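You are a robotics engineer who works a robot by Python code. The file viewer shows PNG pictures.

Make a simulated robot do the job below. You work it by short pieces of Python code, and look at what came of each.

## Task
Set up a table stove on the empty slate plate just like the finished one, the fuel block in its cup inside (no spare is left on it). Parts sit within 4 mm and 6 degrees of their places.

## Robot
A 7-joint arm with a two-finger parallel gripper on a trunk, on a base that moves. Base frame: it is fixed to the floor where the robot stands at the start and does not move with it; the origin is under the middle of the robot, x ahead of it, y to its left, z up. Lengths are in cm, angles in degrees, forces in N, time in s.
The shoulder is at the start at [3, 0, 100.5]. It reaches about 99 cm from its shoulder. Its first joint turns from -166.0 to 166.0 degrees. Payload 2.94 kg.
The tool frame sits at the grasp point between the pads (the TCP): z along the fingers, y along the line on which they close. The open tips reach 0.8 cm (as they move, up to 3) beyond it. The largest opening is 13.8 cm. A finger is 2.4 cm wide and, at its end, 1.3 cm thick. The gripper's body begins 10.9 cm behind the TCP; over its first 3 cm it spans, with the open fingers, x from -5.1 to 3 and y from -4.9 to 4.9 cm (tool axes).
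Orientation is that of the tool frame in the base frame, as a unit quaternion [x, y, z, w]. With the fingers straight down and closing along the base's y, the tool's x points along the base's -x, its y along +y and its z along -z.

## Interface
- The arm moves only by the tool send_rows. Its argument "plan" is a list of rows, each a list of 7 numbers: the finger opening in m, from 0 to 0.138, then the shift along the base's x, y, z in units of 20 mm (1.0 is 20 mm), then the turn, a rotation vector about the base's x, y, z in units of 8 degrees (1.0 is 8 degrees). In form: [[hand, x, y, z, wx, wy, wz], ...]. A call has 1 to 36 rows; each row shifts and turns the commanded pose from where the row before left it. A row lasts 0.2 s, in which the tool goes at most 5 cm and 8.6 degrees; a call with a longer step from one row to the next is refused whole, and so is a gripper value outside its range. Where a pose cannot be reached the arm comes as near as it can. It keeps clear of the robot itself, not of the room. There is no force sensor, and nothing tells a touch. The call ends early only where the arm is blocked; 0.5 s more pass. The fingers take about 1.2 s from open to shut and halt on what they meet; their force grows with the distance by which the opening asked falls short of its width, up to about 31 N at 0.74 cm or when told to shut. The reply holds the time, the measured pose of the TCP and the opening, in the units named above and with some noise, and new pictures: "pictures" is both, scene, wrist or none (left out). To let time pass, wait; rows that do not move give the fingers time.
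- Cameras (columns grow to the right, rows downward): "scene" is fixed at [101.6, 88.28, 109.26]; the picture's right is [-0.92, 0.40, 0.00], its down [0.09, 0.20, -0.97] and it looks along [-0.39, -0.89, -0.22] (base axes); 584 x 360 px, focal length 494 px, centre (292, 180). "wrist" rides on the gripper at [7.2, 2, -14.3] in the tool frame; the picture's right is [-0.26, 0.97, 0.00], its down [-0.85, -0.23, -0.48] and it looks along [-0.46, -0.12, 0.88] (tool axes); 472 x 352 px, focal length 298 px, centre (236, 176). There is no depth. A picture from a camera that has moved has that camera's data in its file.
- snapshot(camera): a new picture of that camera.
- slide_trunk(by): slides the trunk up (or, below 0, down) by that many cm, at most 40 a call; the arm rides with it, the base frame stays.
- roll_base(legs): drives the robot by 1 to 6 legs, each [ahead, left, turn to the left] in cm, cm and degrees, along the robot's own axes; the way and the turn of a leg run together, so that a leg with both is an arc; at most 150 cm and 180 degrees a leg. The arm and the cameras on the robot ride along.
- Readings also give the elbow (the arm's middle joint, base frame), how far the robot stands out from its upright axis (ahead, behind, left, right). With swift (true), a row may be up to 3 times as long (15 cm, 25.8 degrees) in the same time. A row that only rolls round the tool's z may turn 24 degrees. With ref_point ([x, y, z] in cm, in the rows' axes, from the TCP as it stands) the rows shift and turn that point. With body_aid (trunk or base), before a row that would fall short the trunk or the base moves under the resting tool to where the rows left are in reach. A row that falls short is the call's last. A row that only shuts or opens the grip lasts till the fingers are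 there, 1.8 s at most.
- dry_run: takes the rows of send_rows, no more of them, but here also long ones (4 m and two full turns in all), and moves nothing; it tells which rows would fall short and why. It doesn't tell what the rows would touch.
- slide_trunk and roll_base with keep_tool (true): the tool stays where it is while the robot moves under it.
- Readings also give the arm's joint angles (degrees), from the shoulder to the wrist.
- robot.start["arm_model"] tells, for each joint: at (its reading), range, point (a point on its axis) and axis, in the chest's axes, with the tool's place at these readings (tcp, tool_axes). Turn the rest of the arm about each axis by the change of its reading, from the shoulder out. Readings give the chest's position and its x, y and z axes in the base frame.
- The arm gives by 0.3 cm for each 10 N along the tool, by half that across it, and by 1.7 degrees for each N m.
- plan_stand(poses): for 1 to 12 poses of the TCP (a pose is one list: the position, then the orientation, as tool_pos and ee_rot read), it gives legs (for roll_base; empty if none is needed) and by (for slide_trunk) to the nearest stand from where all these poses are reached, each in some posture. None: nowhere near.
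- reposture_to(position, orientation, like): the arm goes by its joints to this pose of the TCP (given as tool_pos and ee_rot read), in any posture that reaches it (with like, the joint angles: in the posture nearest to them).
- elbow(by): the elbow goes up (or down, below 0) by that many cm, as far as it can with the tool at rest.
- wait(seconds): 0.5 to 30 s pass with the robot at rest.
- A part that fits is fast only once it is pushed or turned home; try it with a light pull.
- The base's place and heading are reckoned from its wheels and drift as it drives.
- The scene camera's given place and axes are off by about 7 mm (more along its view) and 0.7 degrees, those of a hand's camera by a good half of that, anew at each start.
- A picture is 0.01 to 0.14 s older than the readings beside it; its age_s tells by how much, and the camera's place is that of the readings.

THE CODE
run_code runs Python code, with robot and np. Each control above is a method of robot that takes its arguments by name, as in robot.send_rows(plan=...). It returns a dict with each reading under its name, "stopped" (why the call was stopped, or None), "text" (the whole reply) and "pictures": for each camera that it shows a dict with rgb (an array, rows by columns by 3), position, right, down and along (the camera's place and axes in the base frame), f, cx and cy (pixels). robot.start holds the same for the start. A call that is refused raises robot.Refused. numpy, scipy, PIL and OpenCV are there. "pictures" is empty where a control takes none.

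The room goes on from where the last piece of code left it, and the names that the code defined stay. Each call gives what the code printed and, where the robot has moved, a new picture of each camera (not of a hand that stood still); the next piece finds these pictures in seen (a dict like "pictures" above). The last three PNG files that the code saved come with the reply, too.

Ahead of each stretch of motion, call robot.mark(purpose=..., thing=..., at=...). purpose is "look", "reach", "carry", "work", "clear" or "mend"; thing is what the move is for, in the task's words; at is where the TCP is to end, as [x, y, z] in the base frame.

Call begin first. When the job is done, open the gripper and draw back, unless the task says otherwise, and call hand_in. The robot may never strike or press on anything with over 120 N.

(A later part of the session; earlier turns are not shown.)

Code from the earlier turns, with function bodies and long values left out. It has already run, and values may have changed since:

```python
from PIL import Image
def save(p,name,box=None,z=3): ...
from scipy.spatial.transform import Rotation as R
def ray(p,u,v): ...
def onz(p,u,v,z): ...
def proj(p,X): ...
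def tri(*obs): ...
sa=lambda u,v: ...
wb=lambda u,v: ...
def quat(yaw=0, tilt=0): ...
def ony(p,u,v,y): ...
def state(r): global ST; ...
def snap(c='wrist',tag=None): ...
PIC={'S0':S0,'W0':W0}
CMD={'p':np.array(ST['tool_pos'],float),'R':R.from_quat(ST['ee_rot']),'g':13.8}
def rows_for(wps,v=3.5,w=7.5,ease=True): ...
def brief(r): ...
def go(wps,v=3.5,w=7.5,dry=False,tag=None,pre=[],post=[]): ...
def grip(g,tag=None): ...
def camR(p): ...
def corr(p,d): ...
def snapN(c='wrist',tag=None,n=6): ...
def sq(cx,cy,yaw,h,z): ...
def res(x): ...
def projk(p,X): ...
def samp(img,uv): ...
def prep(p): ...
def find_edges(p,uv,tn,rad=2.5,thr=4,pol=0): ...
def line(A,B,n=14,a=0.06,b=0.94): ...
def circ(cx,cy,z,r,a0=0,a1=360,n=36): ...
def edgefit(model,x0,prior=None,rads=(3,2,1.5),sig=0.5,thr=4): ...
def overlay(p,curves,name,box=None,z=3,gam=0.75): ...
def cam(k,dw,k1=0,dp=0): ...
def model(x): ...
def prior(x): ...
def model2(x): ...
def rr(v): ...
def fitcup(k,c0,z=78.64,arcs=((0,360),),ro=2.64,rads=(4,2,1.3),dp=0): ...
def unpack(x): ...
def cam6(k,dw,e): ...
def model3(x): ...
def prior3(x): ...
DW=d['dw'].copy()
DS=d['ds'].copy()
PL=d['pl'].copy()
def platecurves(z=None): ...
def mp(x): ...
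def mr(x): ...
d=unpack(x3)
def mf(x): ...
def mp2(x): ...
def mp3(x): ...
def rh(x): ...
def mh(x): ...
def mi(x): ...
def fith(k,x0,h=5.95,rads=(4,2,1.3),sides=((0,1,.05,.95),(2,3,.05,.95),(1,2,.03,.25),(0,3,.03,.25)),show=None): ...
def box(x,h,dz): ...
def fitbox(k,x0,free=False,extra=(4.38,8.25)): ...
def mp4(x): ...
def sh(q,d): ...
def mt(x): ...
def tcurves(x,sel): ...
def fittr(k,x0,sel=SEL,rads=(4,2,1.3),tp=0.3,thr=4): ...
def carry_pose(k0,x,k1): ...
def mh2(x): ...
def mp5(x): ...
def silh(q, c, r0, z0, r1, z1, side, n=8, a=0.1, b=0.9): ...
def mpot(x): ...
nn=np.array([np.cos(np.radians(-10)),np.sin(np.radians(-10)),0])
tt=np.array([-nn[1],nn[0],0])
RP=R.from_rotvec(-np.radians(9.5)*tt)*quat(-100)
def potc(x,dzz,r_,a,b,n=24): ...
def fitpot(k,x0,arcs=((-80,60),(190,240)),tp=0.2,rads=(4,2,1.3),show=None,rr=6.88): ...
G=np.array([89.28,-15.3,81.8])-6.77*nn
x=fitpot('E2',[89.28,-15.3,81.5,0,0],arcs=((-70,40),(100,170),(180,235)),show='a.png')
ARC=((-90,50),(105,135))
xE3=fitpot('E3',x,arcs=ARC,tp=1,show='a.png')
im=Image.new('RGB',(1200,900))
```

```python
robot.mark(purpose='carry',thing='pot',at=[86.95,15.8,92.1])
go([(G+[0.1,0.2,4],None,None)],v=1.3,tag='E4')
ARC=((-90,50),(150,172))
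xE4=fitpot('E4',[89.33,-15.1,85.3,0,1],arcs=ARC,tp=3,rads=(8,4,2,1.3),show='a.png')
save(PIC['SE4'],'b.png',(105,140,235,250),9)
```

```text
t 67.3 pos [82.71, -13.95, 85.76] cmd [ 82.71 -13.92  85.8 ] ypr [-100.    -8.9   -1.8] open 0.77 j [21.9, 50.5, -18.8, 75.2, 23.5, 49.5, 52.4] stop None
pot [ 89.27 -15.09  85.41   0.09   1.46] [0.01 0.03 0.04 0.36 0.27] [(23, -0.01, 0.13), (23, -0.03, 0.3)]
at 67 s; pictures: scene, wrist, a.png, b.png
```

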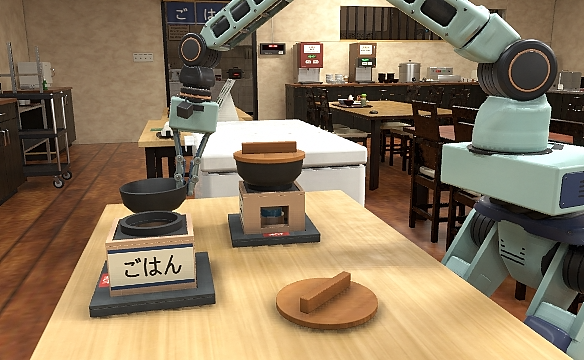

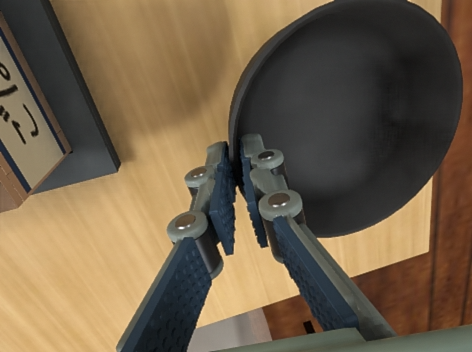

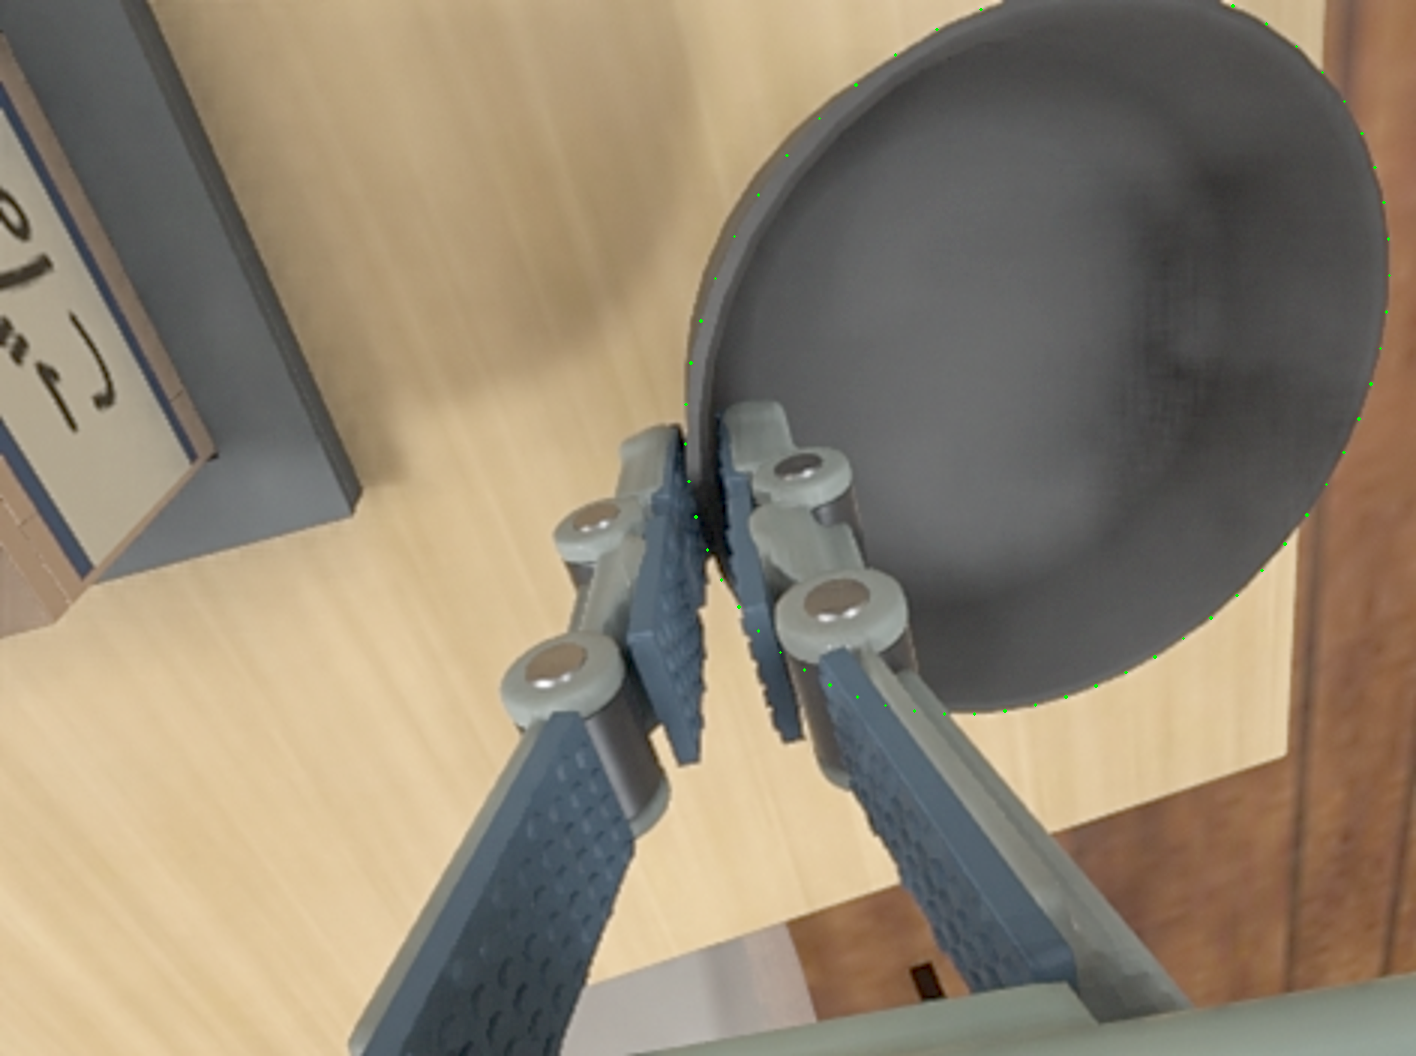

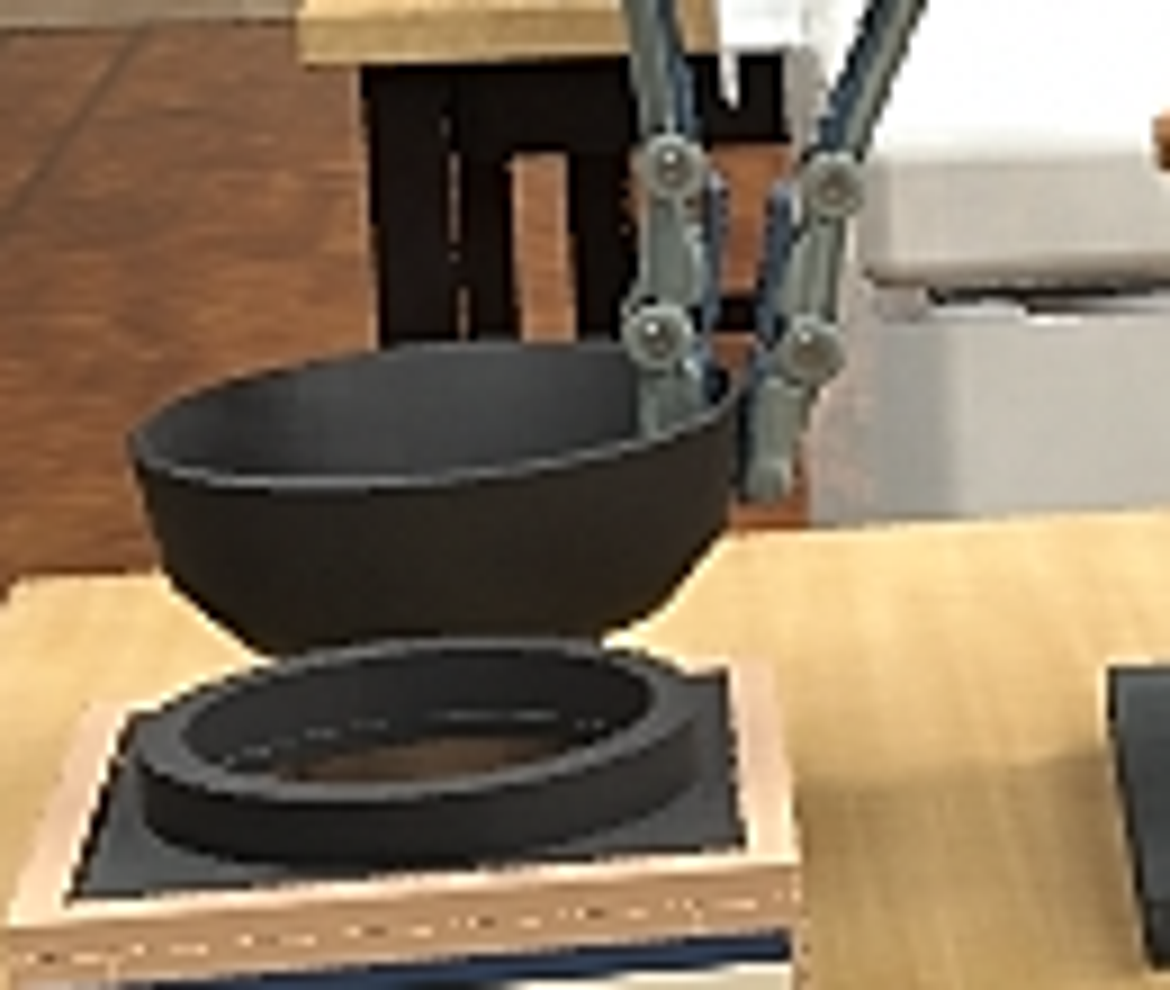

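```python
RP2=R.from_rotvec(-np.radians(11)*tt)*quat(-100)
go([((83.2,-12.5,91.5),RP2,None),((84.2,-7,95.6),None,None),((86.7,12.8,95.6),None,None),((87.05,15.83,93.5),None,None)],v=2.6,tag='E5')
xE5=fitpot('E5',[93.62,14.66,93.25,0,0],arcs=ARC,tp=3,rads=(6,4,2,1.3),show='a.png')
save(PIC['SE5'],'b.png',(85,135,225,270),8)
```

```text
t 71.4 pos [87.21, 15.84, 93.4] cmd [87.05 15.83 93.5 ] ypr [-100.   -10.6   -1.9] open 0.77 j [-12.0, 35.9, -21.9, 88.7, 16.0, 47.6, 85.2] stop None
pot [93.57 14.78 93.39 -0.31 -1.32] [0.02 0.03 0.05 0.52 0.32] [(23, -0.03, 0.21), (17, 0.03, 0.57)]
at 71 s; pictures: scene, wrist, a.png, b.png
```

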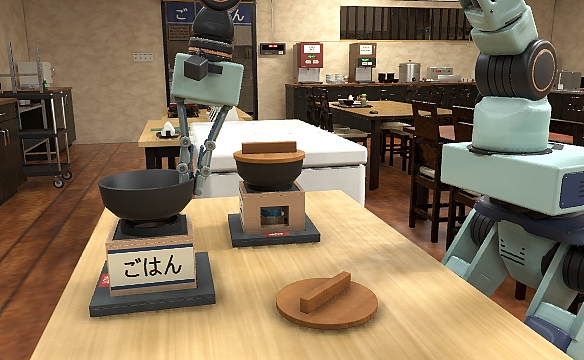

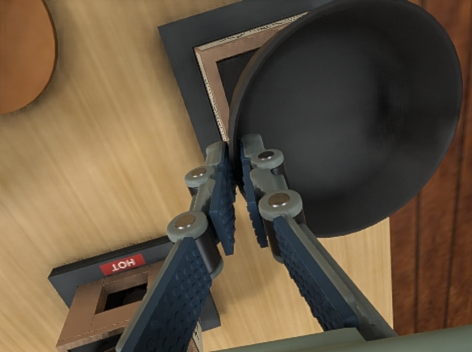

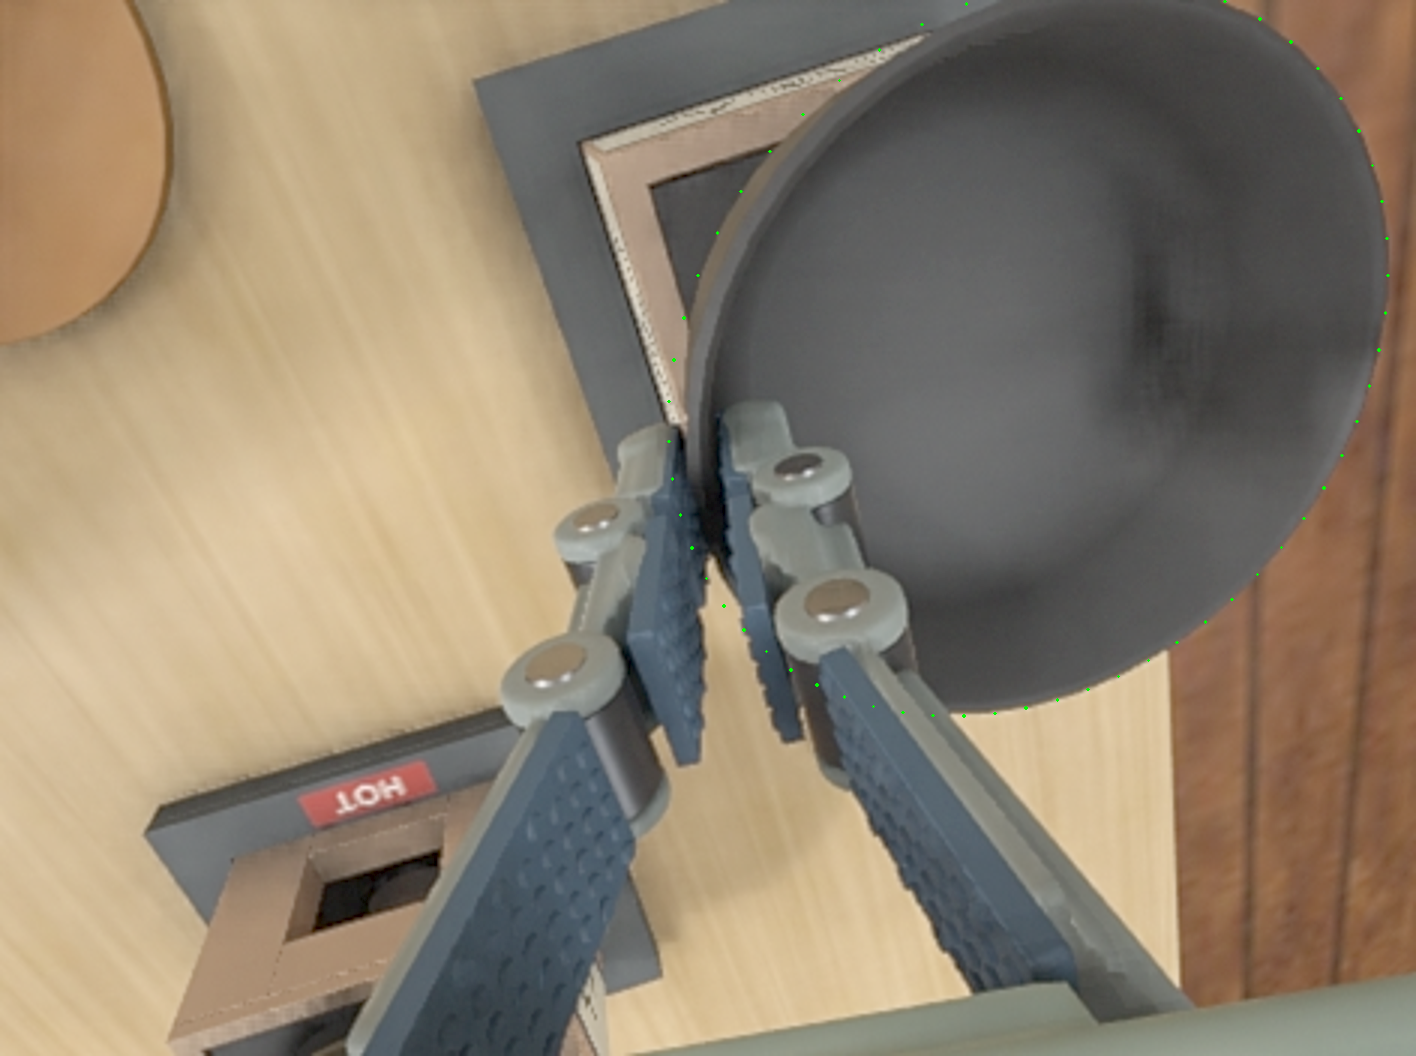

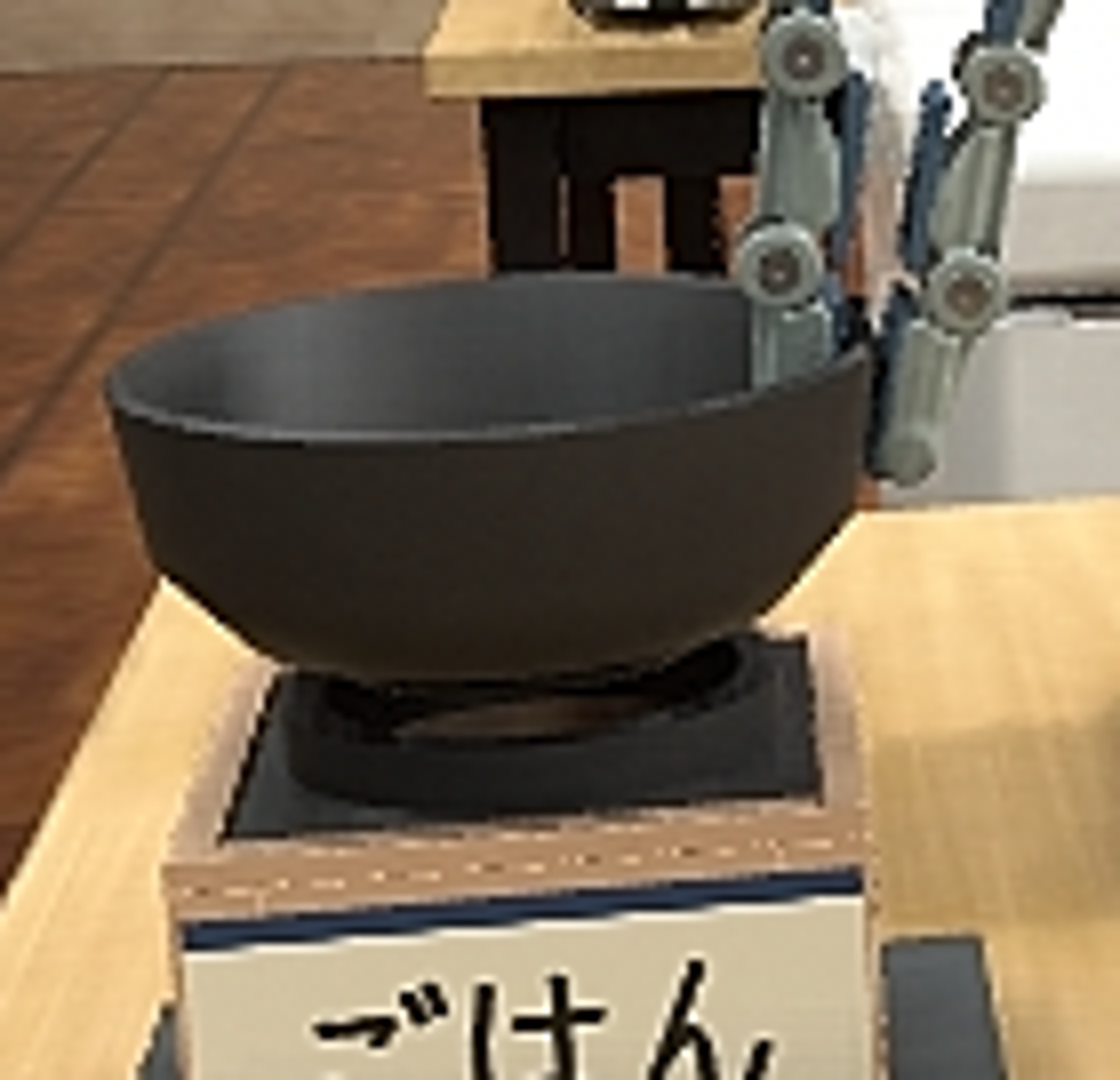

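```python
q=cam('E5',DW);qs=cam('SE5',DS)
xc=carry_pose('E4',[xE4[0],xE4[1],0,xE4[2],xE4[3],xE4[4]],'E5');print('carried',xc.round(2))
def mpp(x):
    qs2=sh(qs,x[5:8])
    return [(q,potc(x,0,6.88,-90,50)),(q,potc(x,0,6.88,165,178,6)),(q,potc(x,0,6.56,100,165,14)),(qs2,potc(x,0,6.88,-135,-15,24)),(qs2,potc(x,0,6.88,20,140,20))]
x,sd,per=edgefit(mpp,np.r_[xc[0],xc[1],xc[3],xc[4],xc[5],0,0,0],lambda x:np.r_[x[3:5]/1,x[5:8]/.1],rads=(1.5,1.2),thr=3);print('pot',x.round(2),sd.round(2),per);xE5=x[:5]
print('foot',(R.from_euler('xy',x[3:5],degrees=True).apply([0,0,-5.4])+x[:3]).round(2))
def mh3(x):
    I=sq(x[0],x[1],-9.7,5.22,x[2]+8.0);O=sq(x[0]-.04,x[1]-.02,-9.95,PL[3],x[2])
    return [(q,line(O[1],O[0],12,.03,.7)),(q,line(O[1],O[2],12,.03,.4)),(q,line(I[1],I[0],8,.02,.17)),(q,line(I[1],I[2],8,.02,.25))]
xh,sd,per=edgefit(mh3,[93.68,14.68,77.82],lambda x:np.array([(x[2]-77.82)/.1]),rads=(3,1.5));print('housing',xh.round(2),per)
def mhs(x):
    T=sq(x[0],x[1],-9.7,5.98,x[2]);I=sq(x[0],x[1],-9.7,5.22,x[2])
    return [(qs,line(I[0],I[1],10)),(qs,line(I[2],I[3],10)),(qs,line(I[1],I[2],10))]
xs,sd,per=edgefit(mhs,[93.65,14.68,85.75],lambda x:np.array([(x[1]-14.68)/.05]),rads=(1.5,1.2));print('housing scene',xs.round(2),per)
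overlay(q,[m[1] for m in mpp(x)[:3]+mh3(xh)],'a.png',(150,0,472,250),4,0.6)
overlay(qs,[m[1] for m in mpp(x)[3:]+mhs(xs)]+[potc(x,-5.4,3.6,0,180),circ(xs[0],xs[1],xs[2]+1.12,3.83)],'b.png',(90,160,205,250),10,0.5)
```

```text
carried [93.81 14.61  0.06 93.27  0.05 -0.3 ]
pot [93.8  14.68 93.3  -0.47  0.12  0.02 -0.02  0.09] [0.01 0.01 0.02 0.11 0.17 0.05 0.1  0.03] [(23, 0.01, 0.23), (4, 0.48, 0.26), (13, -0.09, 0.31), (24, 0.04, 0.25), (18, 0.03, 0.2)]
foot [93.78 14.64 87.9 ]
housing [93.65 14.58 77.97] [(12, -0.16, 0.09), (12, 0.06, 0.07), (8, 0.2, 0.06), (8, -0.08, 0.1)]
housing scene [93.68 14.67 85.79] [(10, -0.16, 0.17), (10, -0.1, 0.05), (9, -0.05, 0.23)]
at 71 s; pictures: a.png, b.png
```

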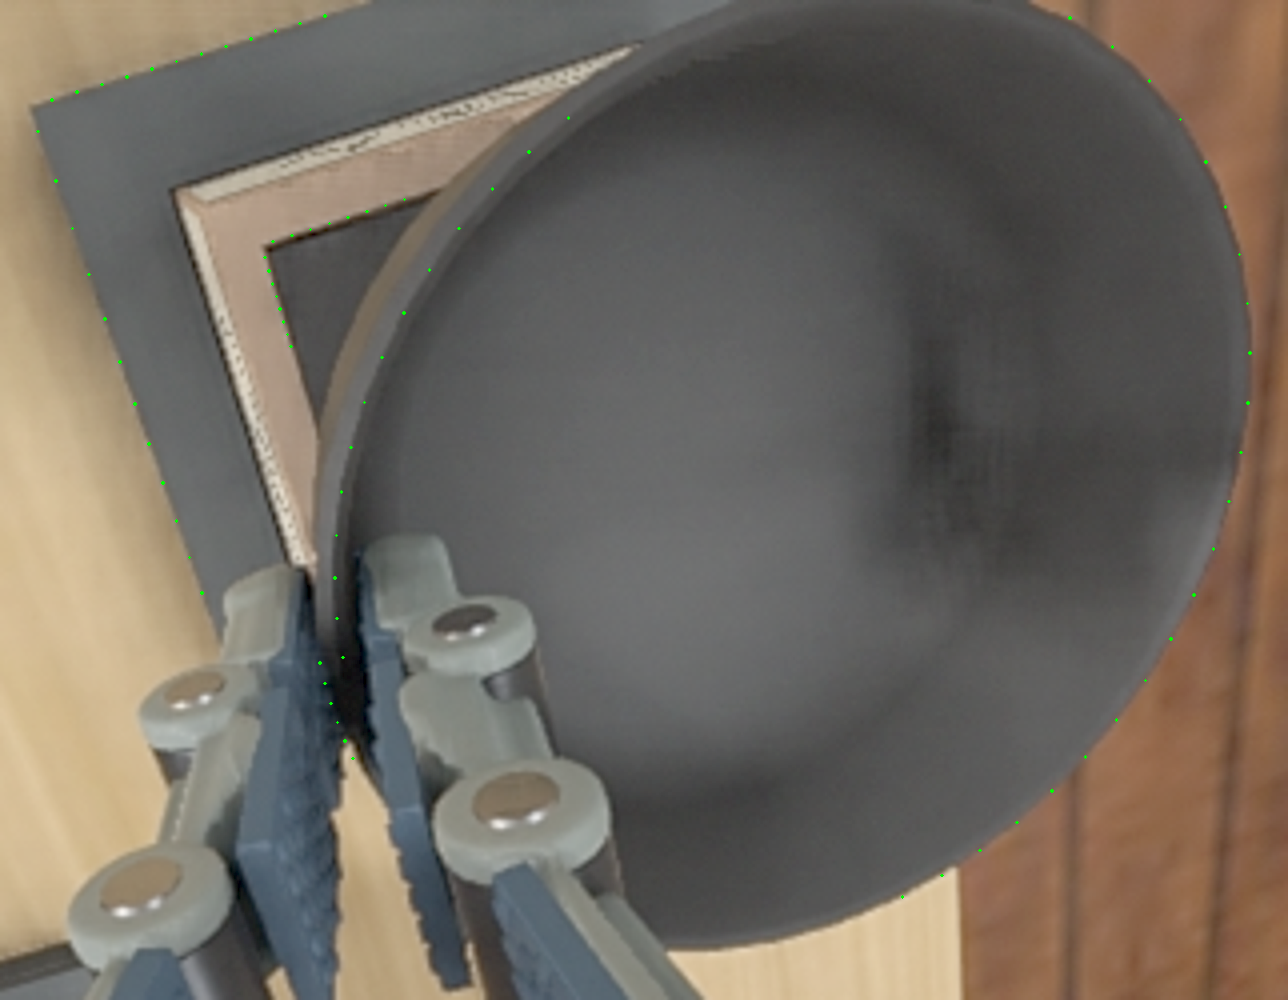

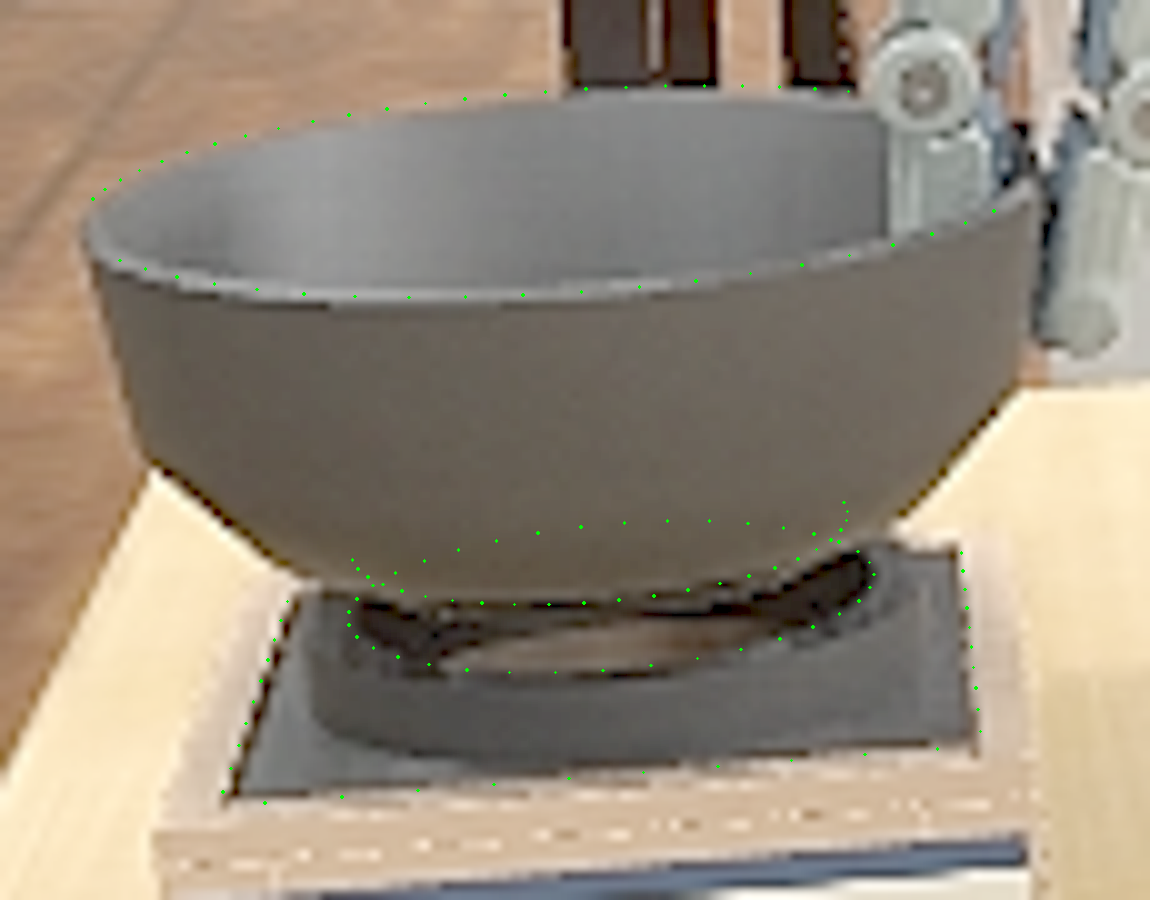

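```python
go([((86.93,15.8,93.0),None,None),((86.93,15.8,91.95),None,None)],v=0.55,tag='E6')
q=cam('E6',DW);qs=cam('SE6',DS)
xc=carry_pose('E5',[xE5[0],xE5[1],0,xE5[2],xE5[3],xE5[4]],'E6');print('carried',xc.round(2))
x,sd,per=edgefit(mpp,np.r_[xc[0],xc[1],xc[3],xc[4],xc[5],0,0,0],lambda x:np.r_[x[3:5]/1,x[5:8]/.1],rads=(2,1.2),thr=3);print('pot',x.round(2),per)
xh,sd,per=edgefit(mh3,[93.68,14.68,77.82],lambda x:np.array([(x[2]-77.82)/.1]),rads=(3,1.5));print('housing',xh.round(2),per)
save(PIC['SE6'],'b.png',(85,130,325,300),6)
```

```text
t 72.7 pos [86.89, 15.97, 91.97] cmd [86.93 15.8  91.95] ypr [-100.   -10.6   -1.9] open 0.77 j [-11.7, 36.8, -21.5, 89.8, 16.5, 45.6, 84.7] stop None
carried [93.58 14.66 -0.07 91.8  -0.49  0.12]
pot [93.58 14.65 91.8  -0.43 -0.   -0.02 -0.    0.06] [(23, -0.01, 0.22), (4, 0.62, 0.24), (14, -0.15, 0.27), (23, 0.05, 0.2), (20, 0.06, 0.19)]
housing [93.61 14.59 77.96] [(12, -0.2, 0.11), (11, 0.01, 0.05), (8, 0.24, 0.07), (8, -0.03, 0.18)]
at 73 s; pictures: scene, wrist, b.png
```

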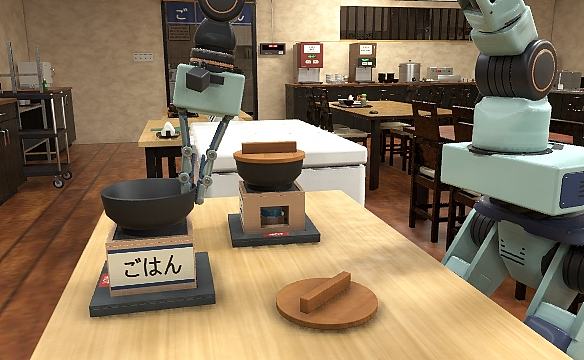

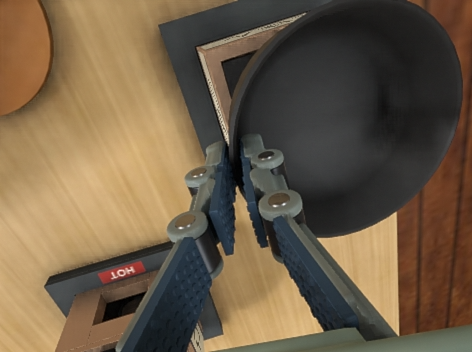

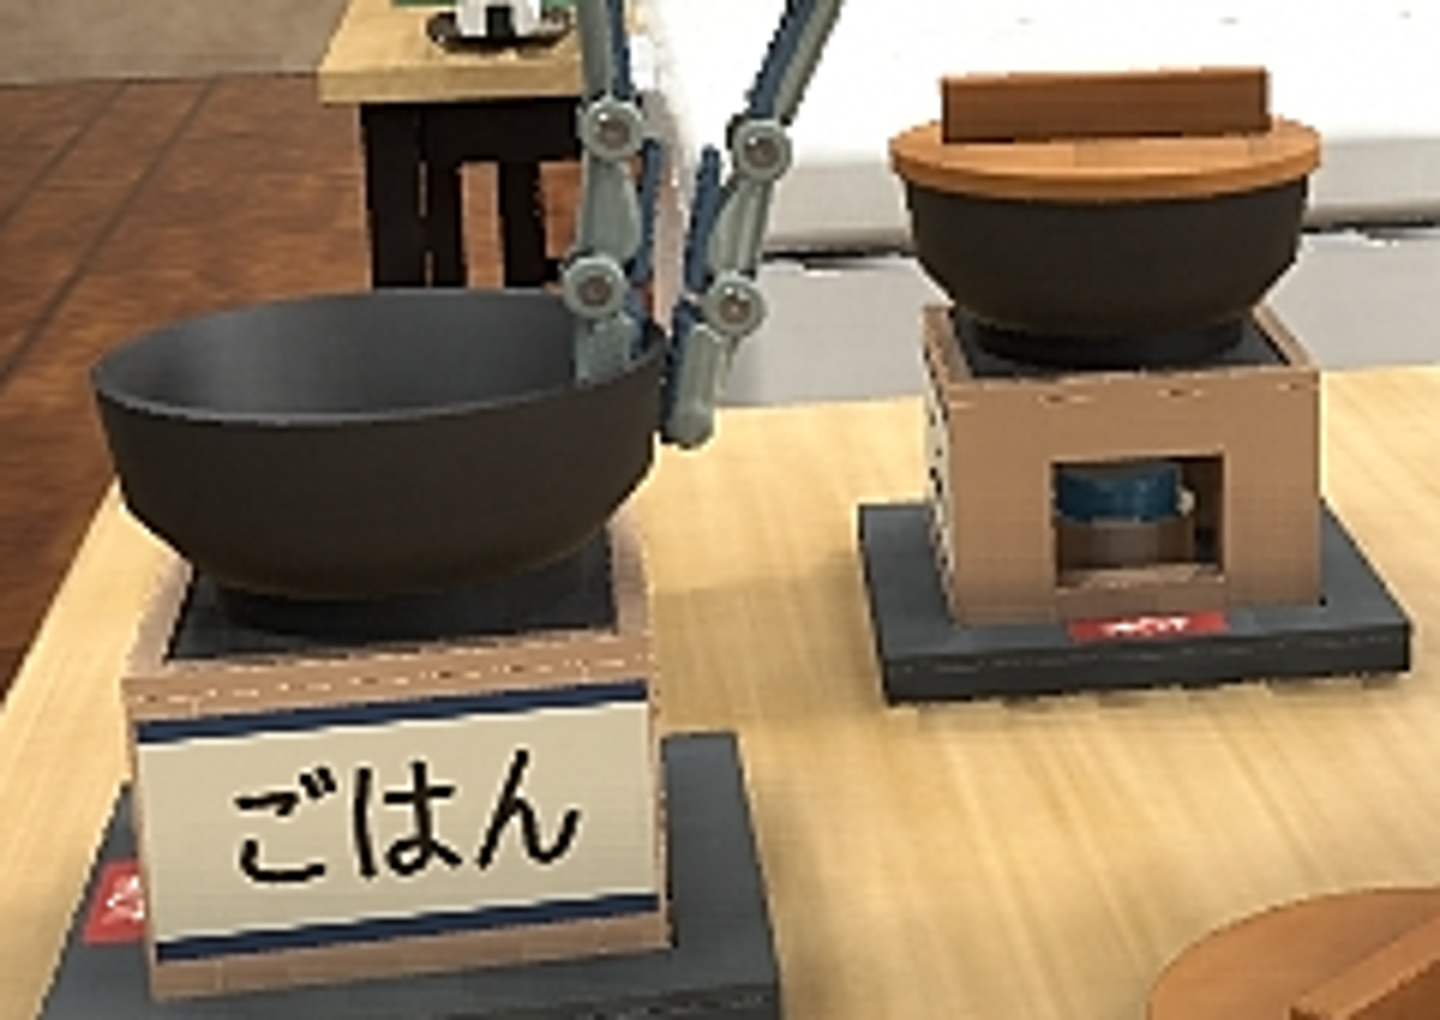

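```python
qs=cam('SE6',DS)
def lower(c,zr,p):
    # lower cone and upper wall outlines, for rim height zr
    m=[]
    for s_ in(1,-1): m+=[(qs,silh(qs,c,6.36,zr-3.17,p[0],zr-4.8,s_,8,.15,.7))]
    return m
def both(x):
    m=lower(x[0:2],x[2],x[6:])+lower(x[3:5],x[5],x[6:])
    m+=[(qs,silh(qs,x[0:2],6.88,x[2],6.36,x[2]-3.17,-1,8,.2,.9)),(qs,circ(x[0],x[1],x[2],6.88,-135,-15,24)),(qs,circ(x[0],x[1],x[2],6.88,20,140,20))]
    for s_ in(1,-1): m+=[(qs,silh(qs,x[3:5],6.88,x[5],6.36,x[5]-3.17,s_,8,.2,.9))]
    return m
x,sd,per=edgefit(both,[93.6,14.65,91.75,68.05,-2.72,91.75,4.7],lambda x:np.array([(x[1]-14.65)/.03,(x[4]+2.72)/.03]),rads=(3,2,1.3));print(x.round(2),sd.round(2),per)
overlay(qs,[m[1] for m in both(x)],'a.png',(90,135,320,250),6,0.6)
```

```text
[93.66 14.65 91.73 67.98 -2.72 91.71  5.  ] [0.02 0.03 0.02 0.02 0.03 0.05 0.05] [(8, 0.09, 0.07), (8, 0.02, 0.08), (8, 0.01, 0.04), (8, 0.02, 0.05), (8, -0.06, 0.07), (23, -0.27, 0.28), (20, -0.13, 0.32), (8, -0.05, 0.14), (8, 0.04, 0.09)]
at 73 s; pictures: a.png
```

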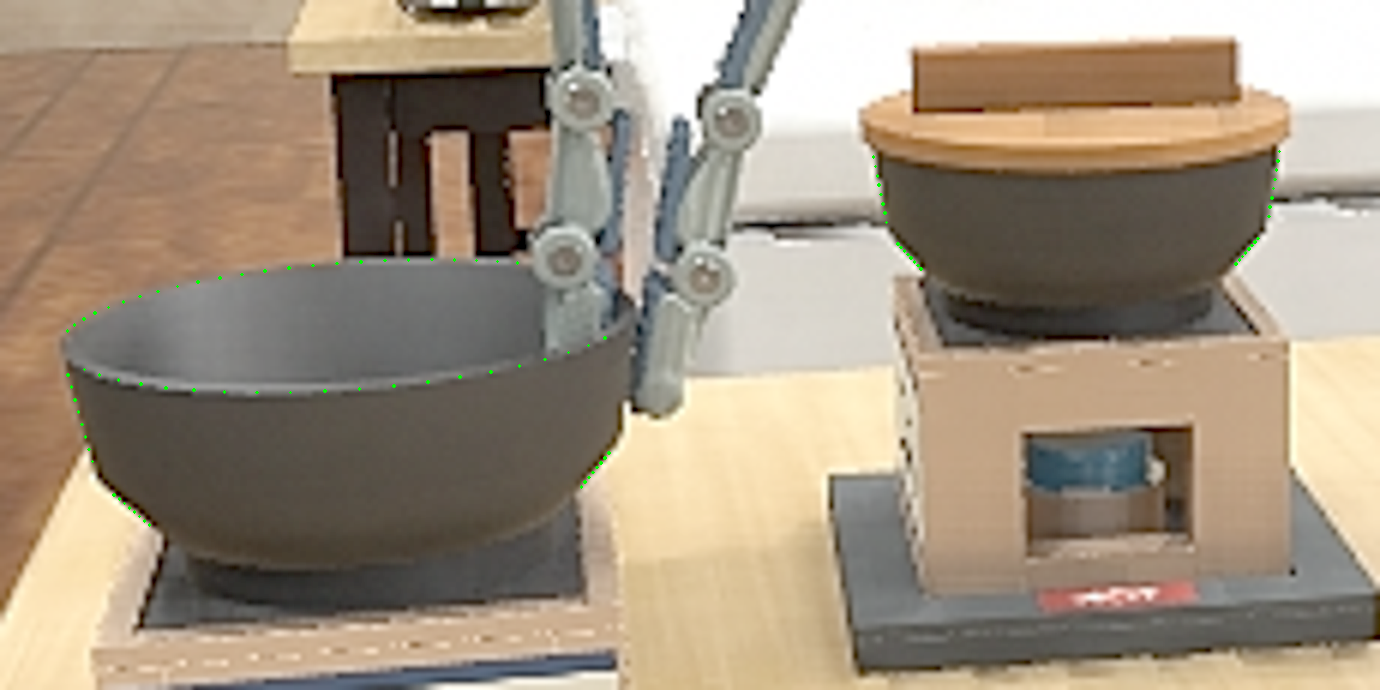

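```python
qw=cam6('W2',DW,d['dp']['W2']);qs=cam('SE6',DS);qe=cam('E6',DW)
a=tri((qs,70+1106/4,120+608/4),(qw,590/3,404/3));b=tri((qs,70+936/4,120+712/4),(qw,724/3,527/3));print(a,b)
c0=(a[0]+b[0])/2
def ml(x):
    return [(qw,circ(x[0],x[1],x[2],7.22,-70,110,24)),(qs,circ(x[0],x[1],x[2],7.22,-175,-135,8)),(qs,circ(x[0],x[1],x[2],7.22,-80,-40,8)),(qs,circ(x[0],x[1],x[2],7.22,0,130,16)),(qs,circ(x[0],x[1],x[3],7.22,0,130,16)),(qe,circ(x[0],x[1],x[2],7.22,-90,-50,8))]
LD,sd,per=edgefit(ml,[c0[0],c0[1],c0[2]-2,c0[2]-2.85],rads=(3,2,1.3));print(LD.round(2),per)
th=np.degrees(np.arctan2(*(b[0]-a[0])[1::-1]));print(th)
overlay(qs,[m[1] for m in ml(LD)[1:5]],'a.png',(270,262,385,340),10)
dz2=RP2.apply([0,0,1]);p0=CMD['p'].copy()
wp=[(p0-4.5*dz2,None,3.5),((80,21,97),quat(-115),5),((72.5,29.5,90),quat(th-180),5),((LD[0],LD[1],84.5),None,5)]
go(wp+[((LD[0],LD[1],80.5),None,5),((LD[0],LD[1],92),None,5),((80,24,99.5),quat(-125),5),((93.6,14.65,99.5),quat(-100),5),((93.6,14.65,95.5),None,5)],v=4,dry=True)
```

```text
(array([67.59, 28.61, 79.25]), [0.11, 0.11]) (array([76.92, 33.71, 79.18]), [0.1, 0.1])
[72.29 31.17 77.1  76.24] [(24, -0.0, 0.28), (6, 0.28, 0.08), (8, -0.01, 0.12), (16, 0.01, 0.14), (15, 0.02, 0.42), (8, 0.18, 0.31)]
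28.6620658483739
24 every row is in reach
at 73 s; pictures: scene, wrist, a.png
```

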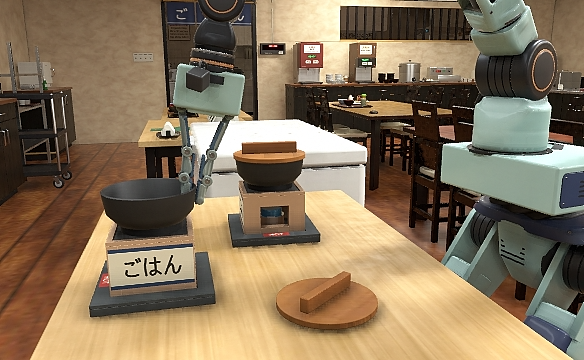

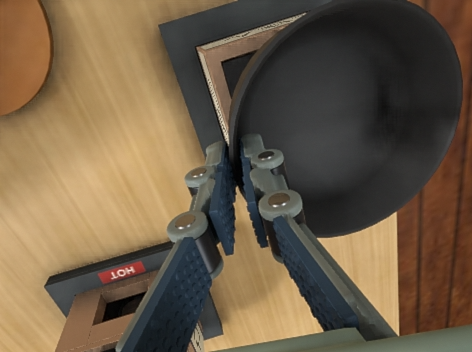

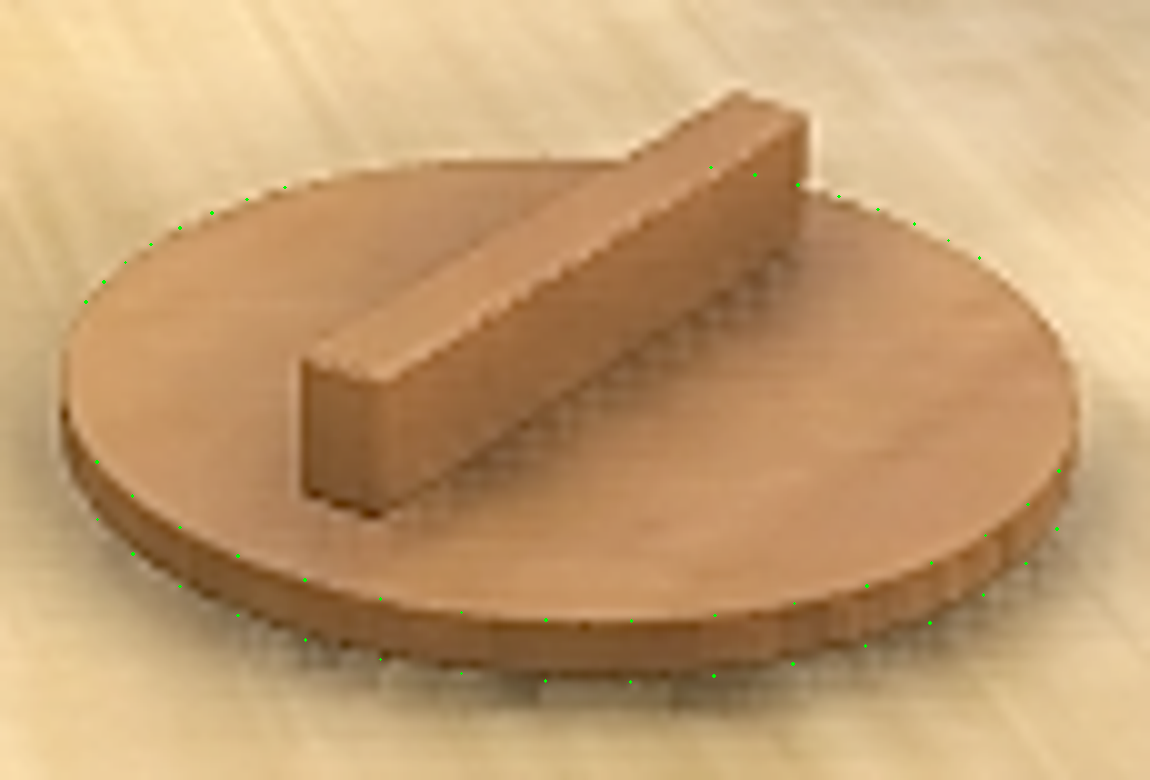

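```python
robot.mark(purpose='clear',thing='pot',at=[float(v) for v in p0-4.5*dz2])
go([(p0-4.5*dz2,None,3.5)],v=2.2,pre=[[0.035,0,0,0,0,0,0]],tag='E7')
xE7=fitpot('E7',[93.62,14.65,91.8,0,0],arcs=((-60,60),(60,170),(180,235)),tp=1,show='b.png')
robot.mark(purpose='reach',thing='lid',at=[LD[0],LD[1],80.3])
go([((80,21,97),quat(-115),5),((73,30,90),quat(th-180),5),((LD[0],LD[1],84.5),None,5)],v=3.6,tag='F1')
overlay(cam('F1',DW),[circ(LD[0],LD[1],77.1,7.22,n=60)],'a.png',None,3)
```

```text
t 74.9 pos [86.17, 15.85, 96.39] cmd [86.08 15.95 96.37] ypr [-100.   -10.7   -2. ] open 3.48 j [-13.1, 32.4, -23.1, 89.5, 14.6, 50.0, 85.9] stop None
pot [93.58 14.57 91.7  -0.23 -0.02] [0.01 0.01 0.02 0.23 0.25] [(21, 0.02, 0.16), (13, -0.04, 0.33), (20, 0.01, 0.25)]
t 77.5 pos [72.36, 31.2, 84.29] cmd [72.29 31.17 84.5 ] ypr [-151.2   -0.1   -0.2] open 4.98 j [-37.5, 35.1, -28.8, 110.6, 24.8, 40.6, 145.2] stop None
at 78 s; pictures: scene, wrist, b.png, a.png
```

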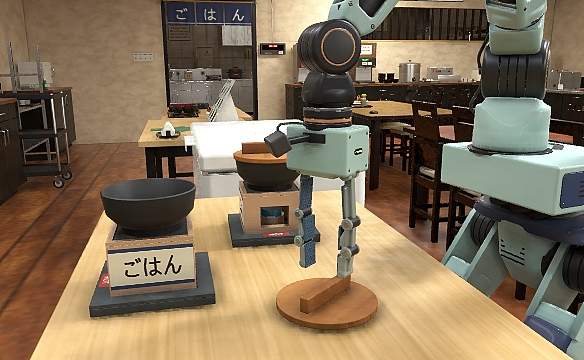

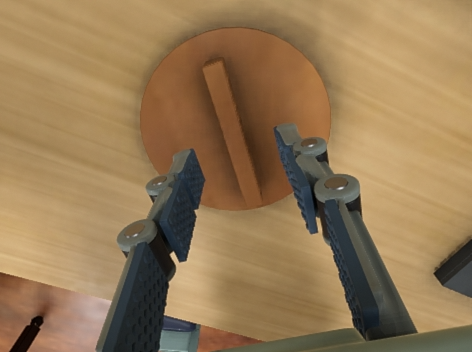

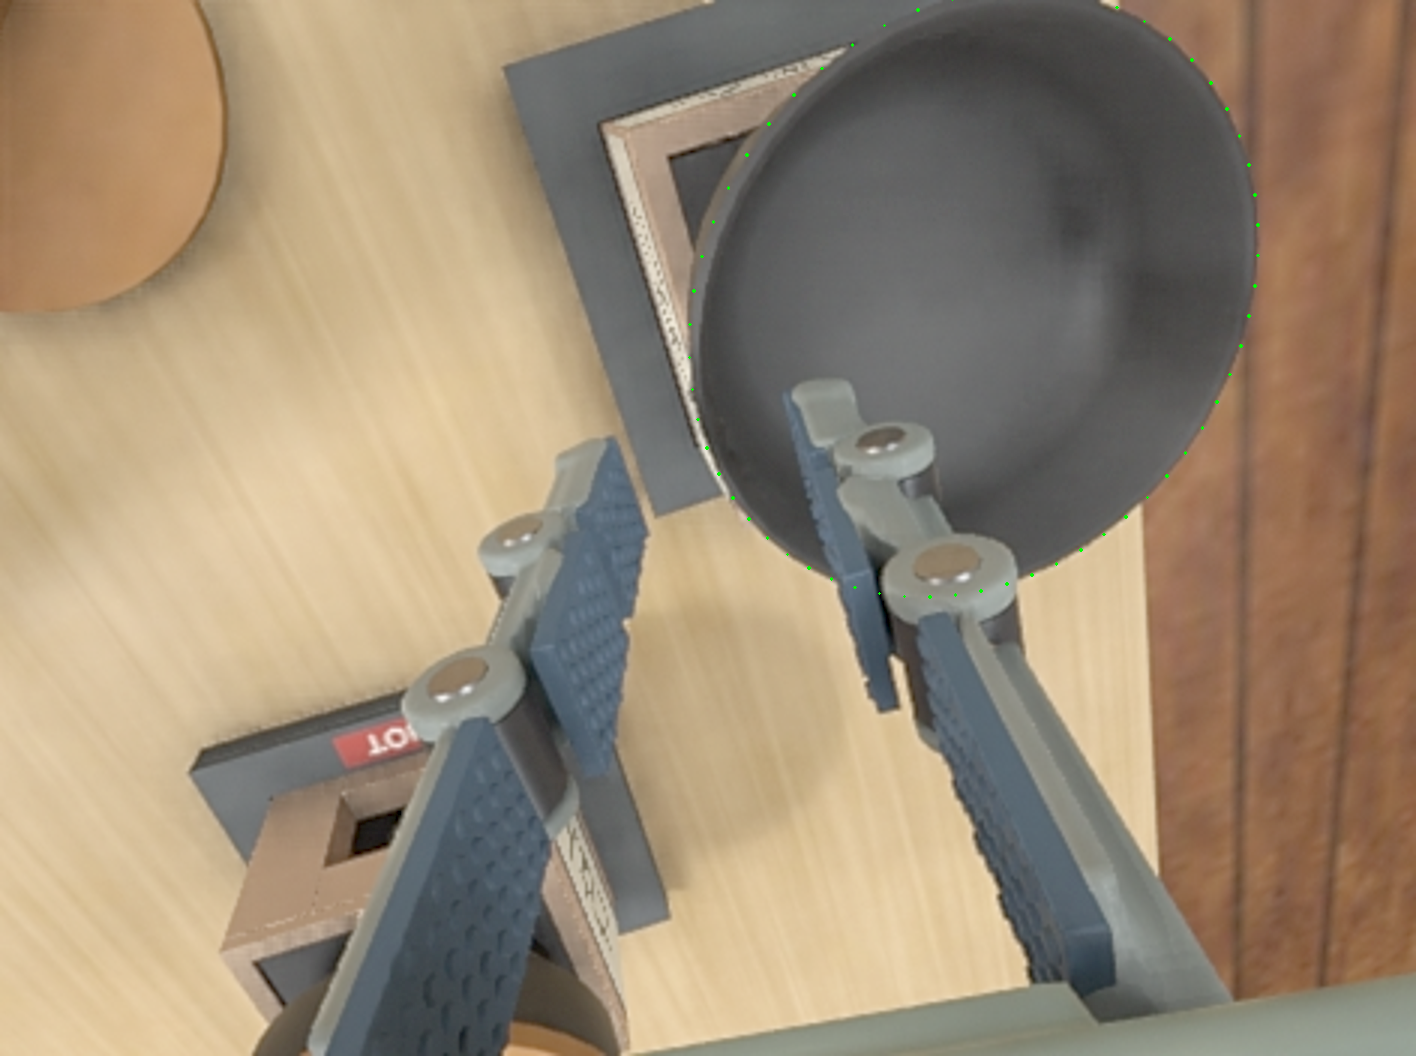

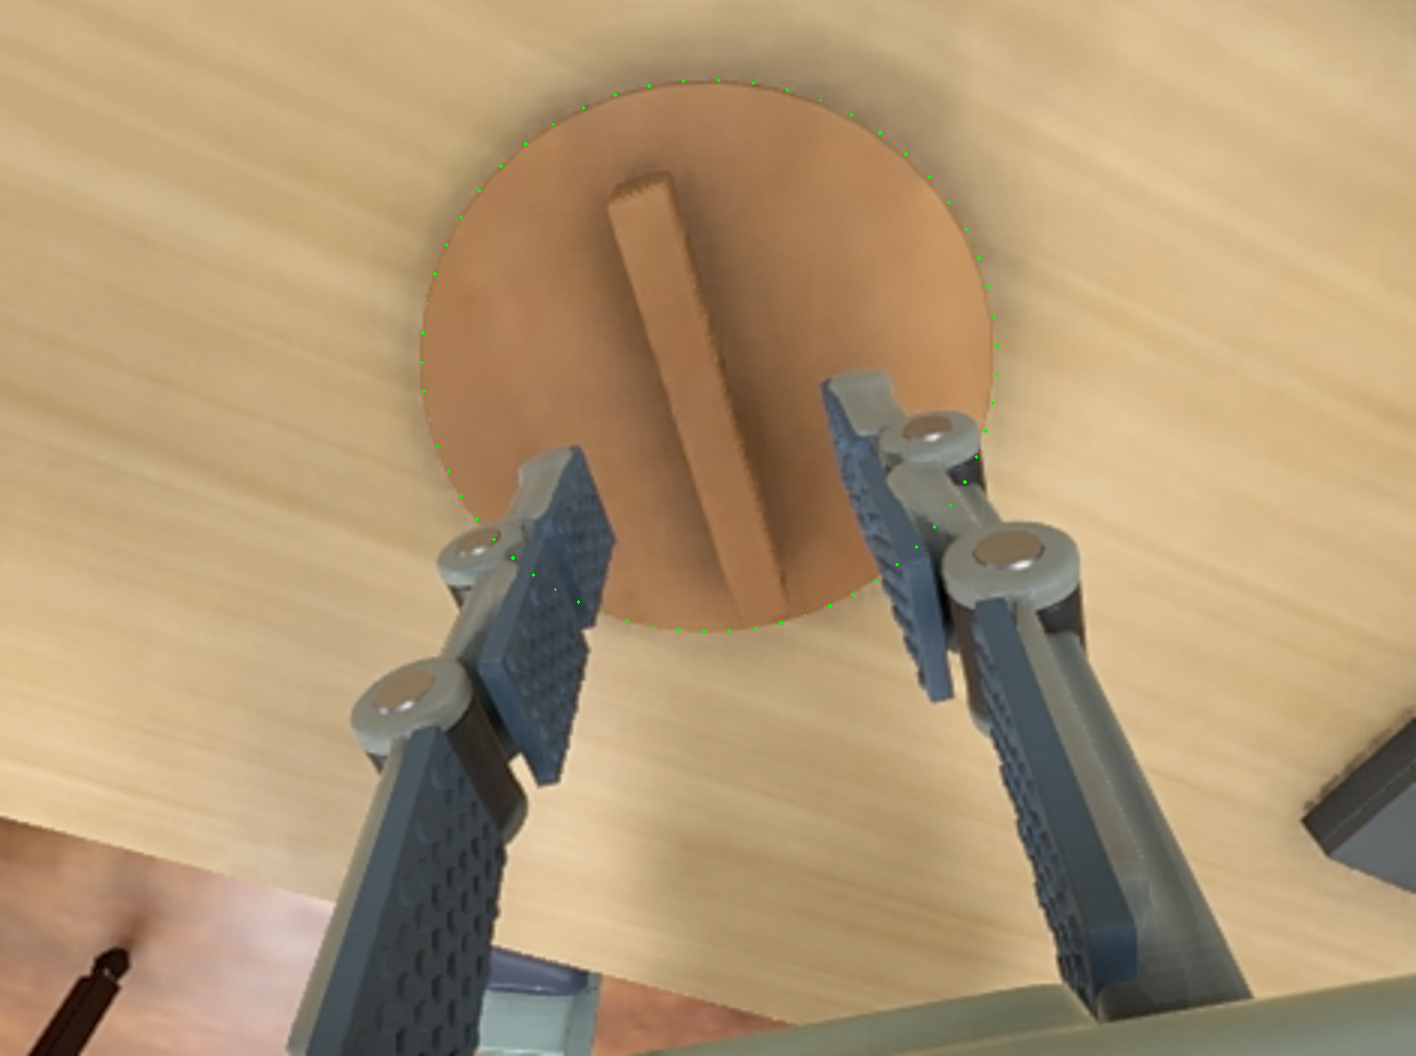

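```python
def lidc(x,arcs,hsel=((-5.2,-1),(1.8,5.2))):
    # x: cx cy yaw z rx ry ; yaw is the handle's direction (toward the camera side)
    Rm=R.from_euler('xy',x[4:6],degrees=True)*R.from_euler('z',x[2],degrees=True);o=np.array([x[0],x[1],x[3]])
    out=[Rm.apply(circ(0,0,0,7.22,a,b,20))+o for a,b in arcs]
    for a,b in hsel: out+=[Rm.apply(line([a,s_*0.65,2.05],[b,s_*0.65,2.05],8,0,1))+o for s_ in(1,-1)]
    return out
def fitlid(k,x0,arcs,hsel=((2.0,5.2),),tp=0.2,rads=(3,2,1.3),show=None):
    q=cam(k,DW)
    x,sd,per=edgefit(lambda x:[(q,c) for c in lidc(x,arcs,hsel)],x0,lambda x:x[4:6]/tp,rads=rads,thr=3);print('lid',x.round(2),sd.round(2),per)
    if show: overlay(q,lidc(x,((0,180),(180,359)),((-5.4,5.4),)),show,None,3)
    return x
x=fitlid('F1',[LD[0],LD[1],th,77.1,0,0],((-100,0),(0,75),(160,185)),hsel=((-4,5.2),))
r=go([((x[0],x[1],80.35),quat(x[2]-180),5)],v=1.8,tag='F2')
x2_=fitlid('F2',x,((-90,0),(0,70),(165,185)))
if abs(r['tool_pos'][2]-80.35)<0.35 and np.linalg.norm(x2_[:2]-x[:2])<0.35:
    grip(0.4,tag='F3');xF3=fitlid('F3',x2_,((-110,0),(0,100)),show='a.png')
    save(PIC['SF3'],'b.png',(270,235,385,340),9)
```

```text
lid [72.17 31.23 29.2  77.    0.16 -0.07] [0.01 0.01 0.18 0.02 0.16 0.16] [(20, -0.01, 0.23), (20, -0.03, 0.49), (20, 0.06, 0.15), (8, 0.05, 0.09), (7, -0.18, 0.19)]
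t 78.6 pos [72.19, 31.19, 80.37] cmd [72.17 31.23 80.35] ypr [-150.7    0.    -0.4] open 4.98 j [-35.2, 39.7, -25.7, 110.9, 27.9, 35.7, 142.4] stop None
lid [72.16 31.18 28.91 77.03  0.02  0.01] [0.01 0.01 0.22 0.02 0.18 0.17] [(18, -0.04, 0.24), (20, 0.12, 0.55), (20, 0.01, 0.58), (8, 0.28, 0.09), (7, -0.44, 0.21)]
t 79.6 pos [72.19, 31.19, 80.39] cmd [72.17 31.23 80.35] ypr [-150.7   -0.1   -0.3] open 1.36 j [-35.2, 39.7, -25.7, 111.0, 28.0, 35.6, 142.3] stop None
lid [72.17 31.13 29.05 77.02 -0.01 -0.04] [0.01 0.01 0.22 0.03 0.17 0.19] [(20, -0.05, 0.37), (20, 0.05, 0.45), (8, 0.2, 0.1), (8, -0.31, 0.16)]
at 80 s; pictures: scene, wrist, a.png, b.png
```

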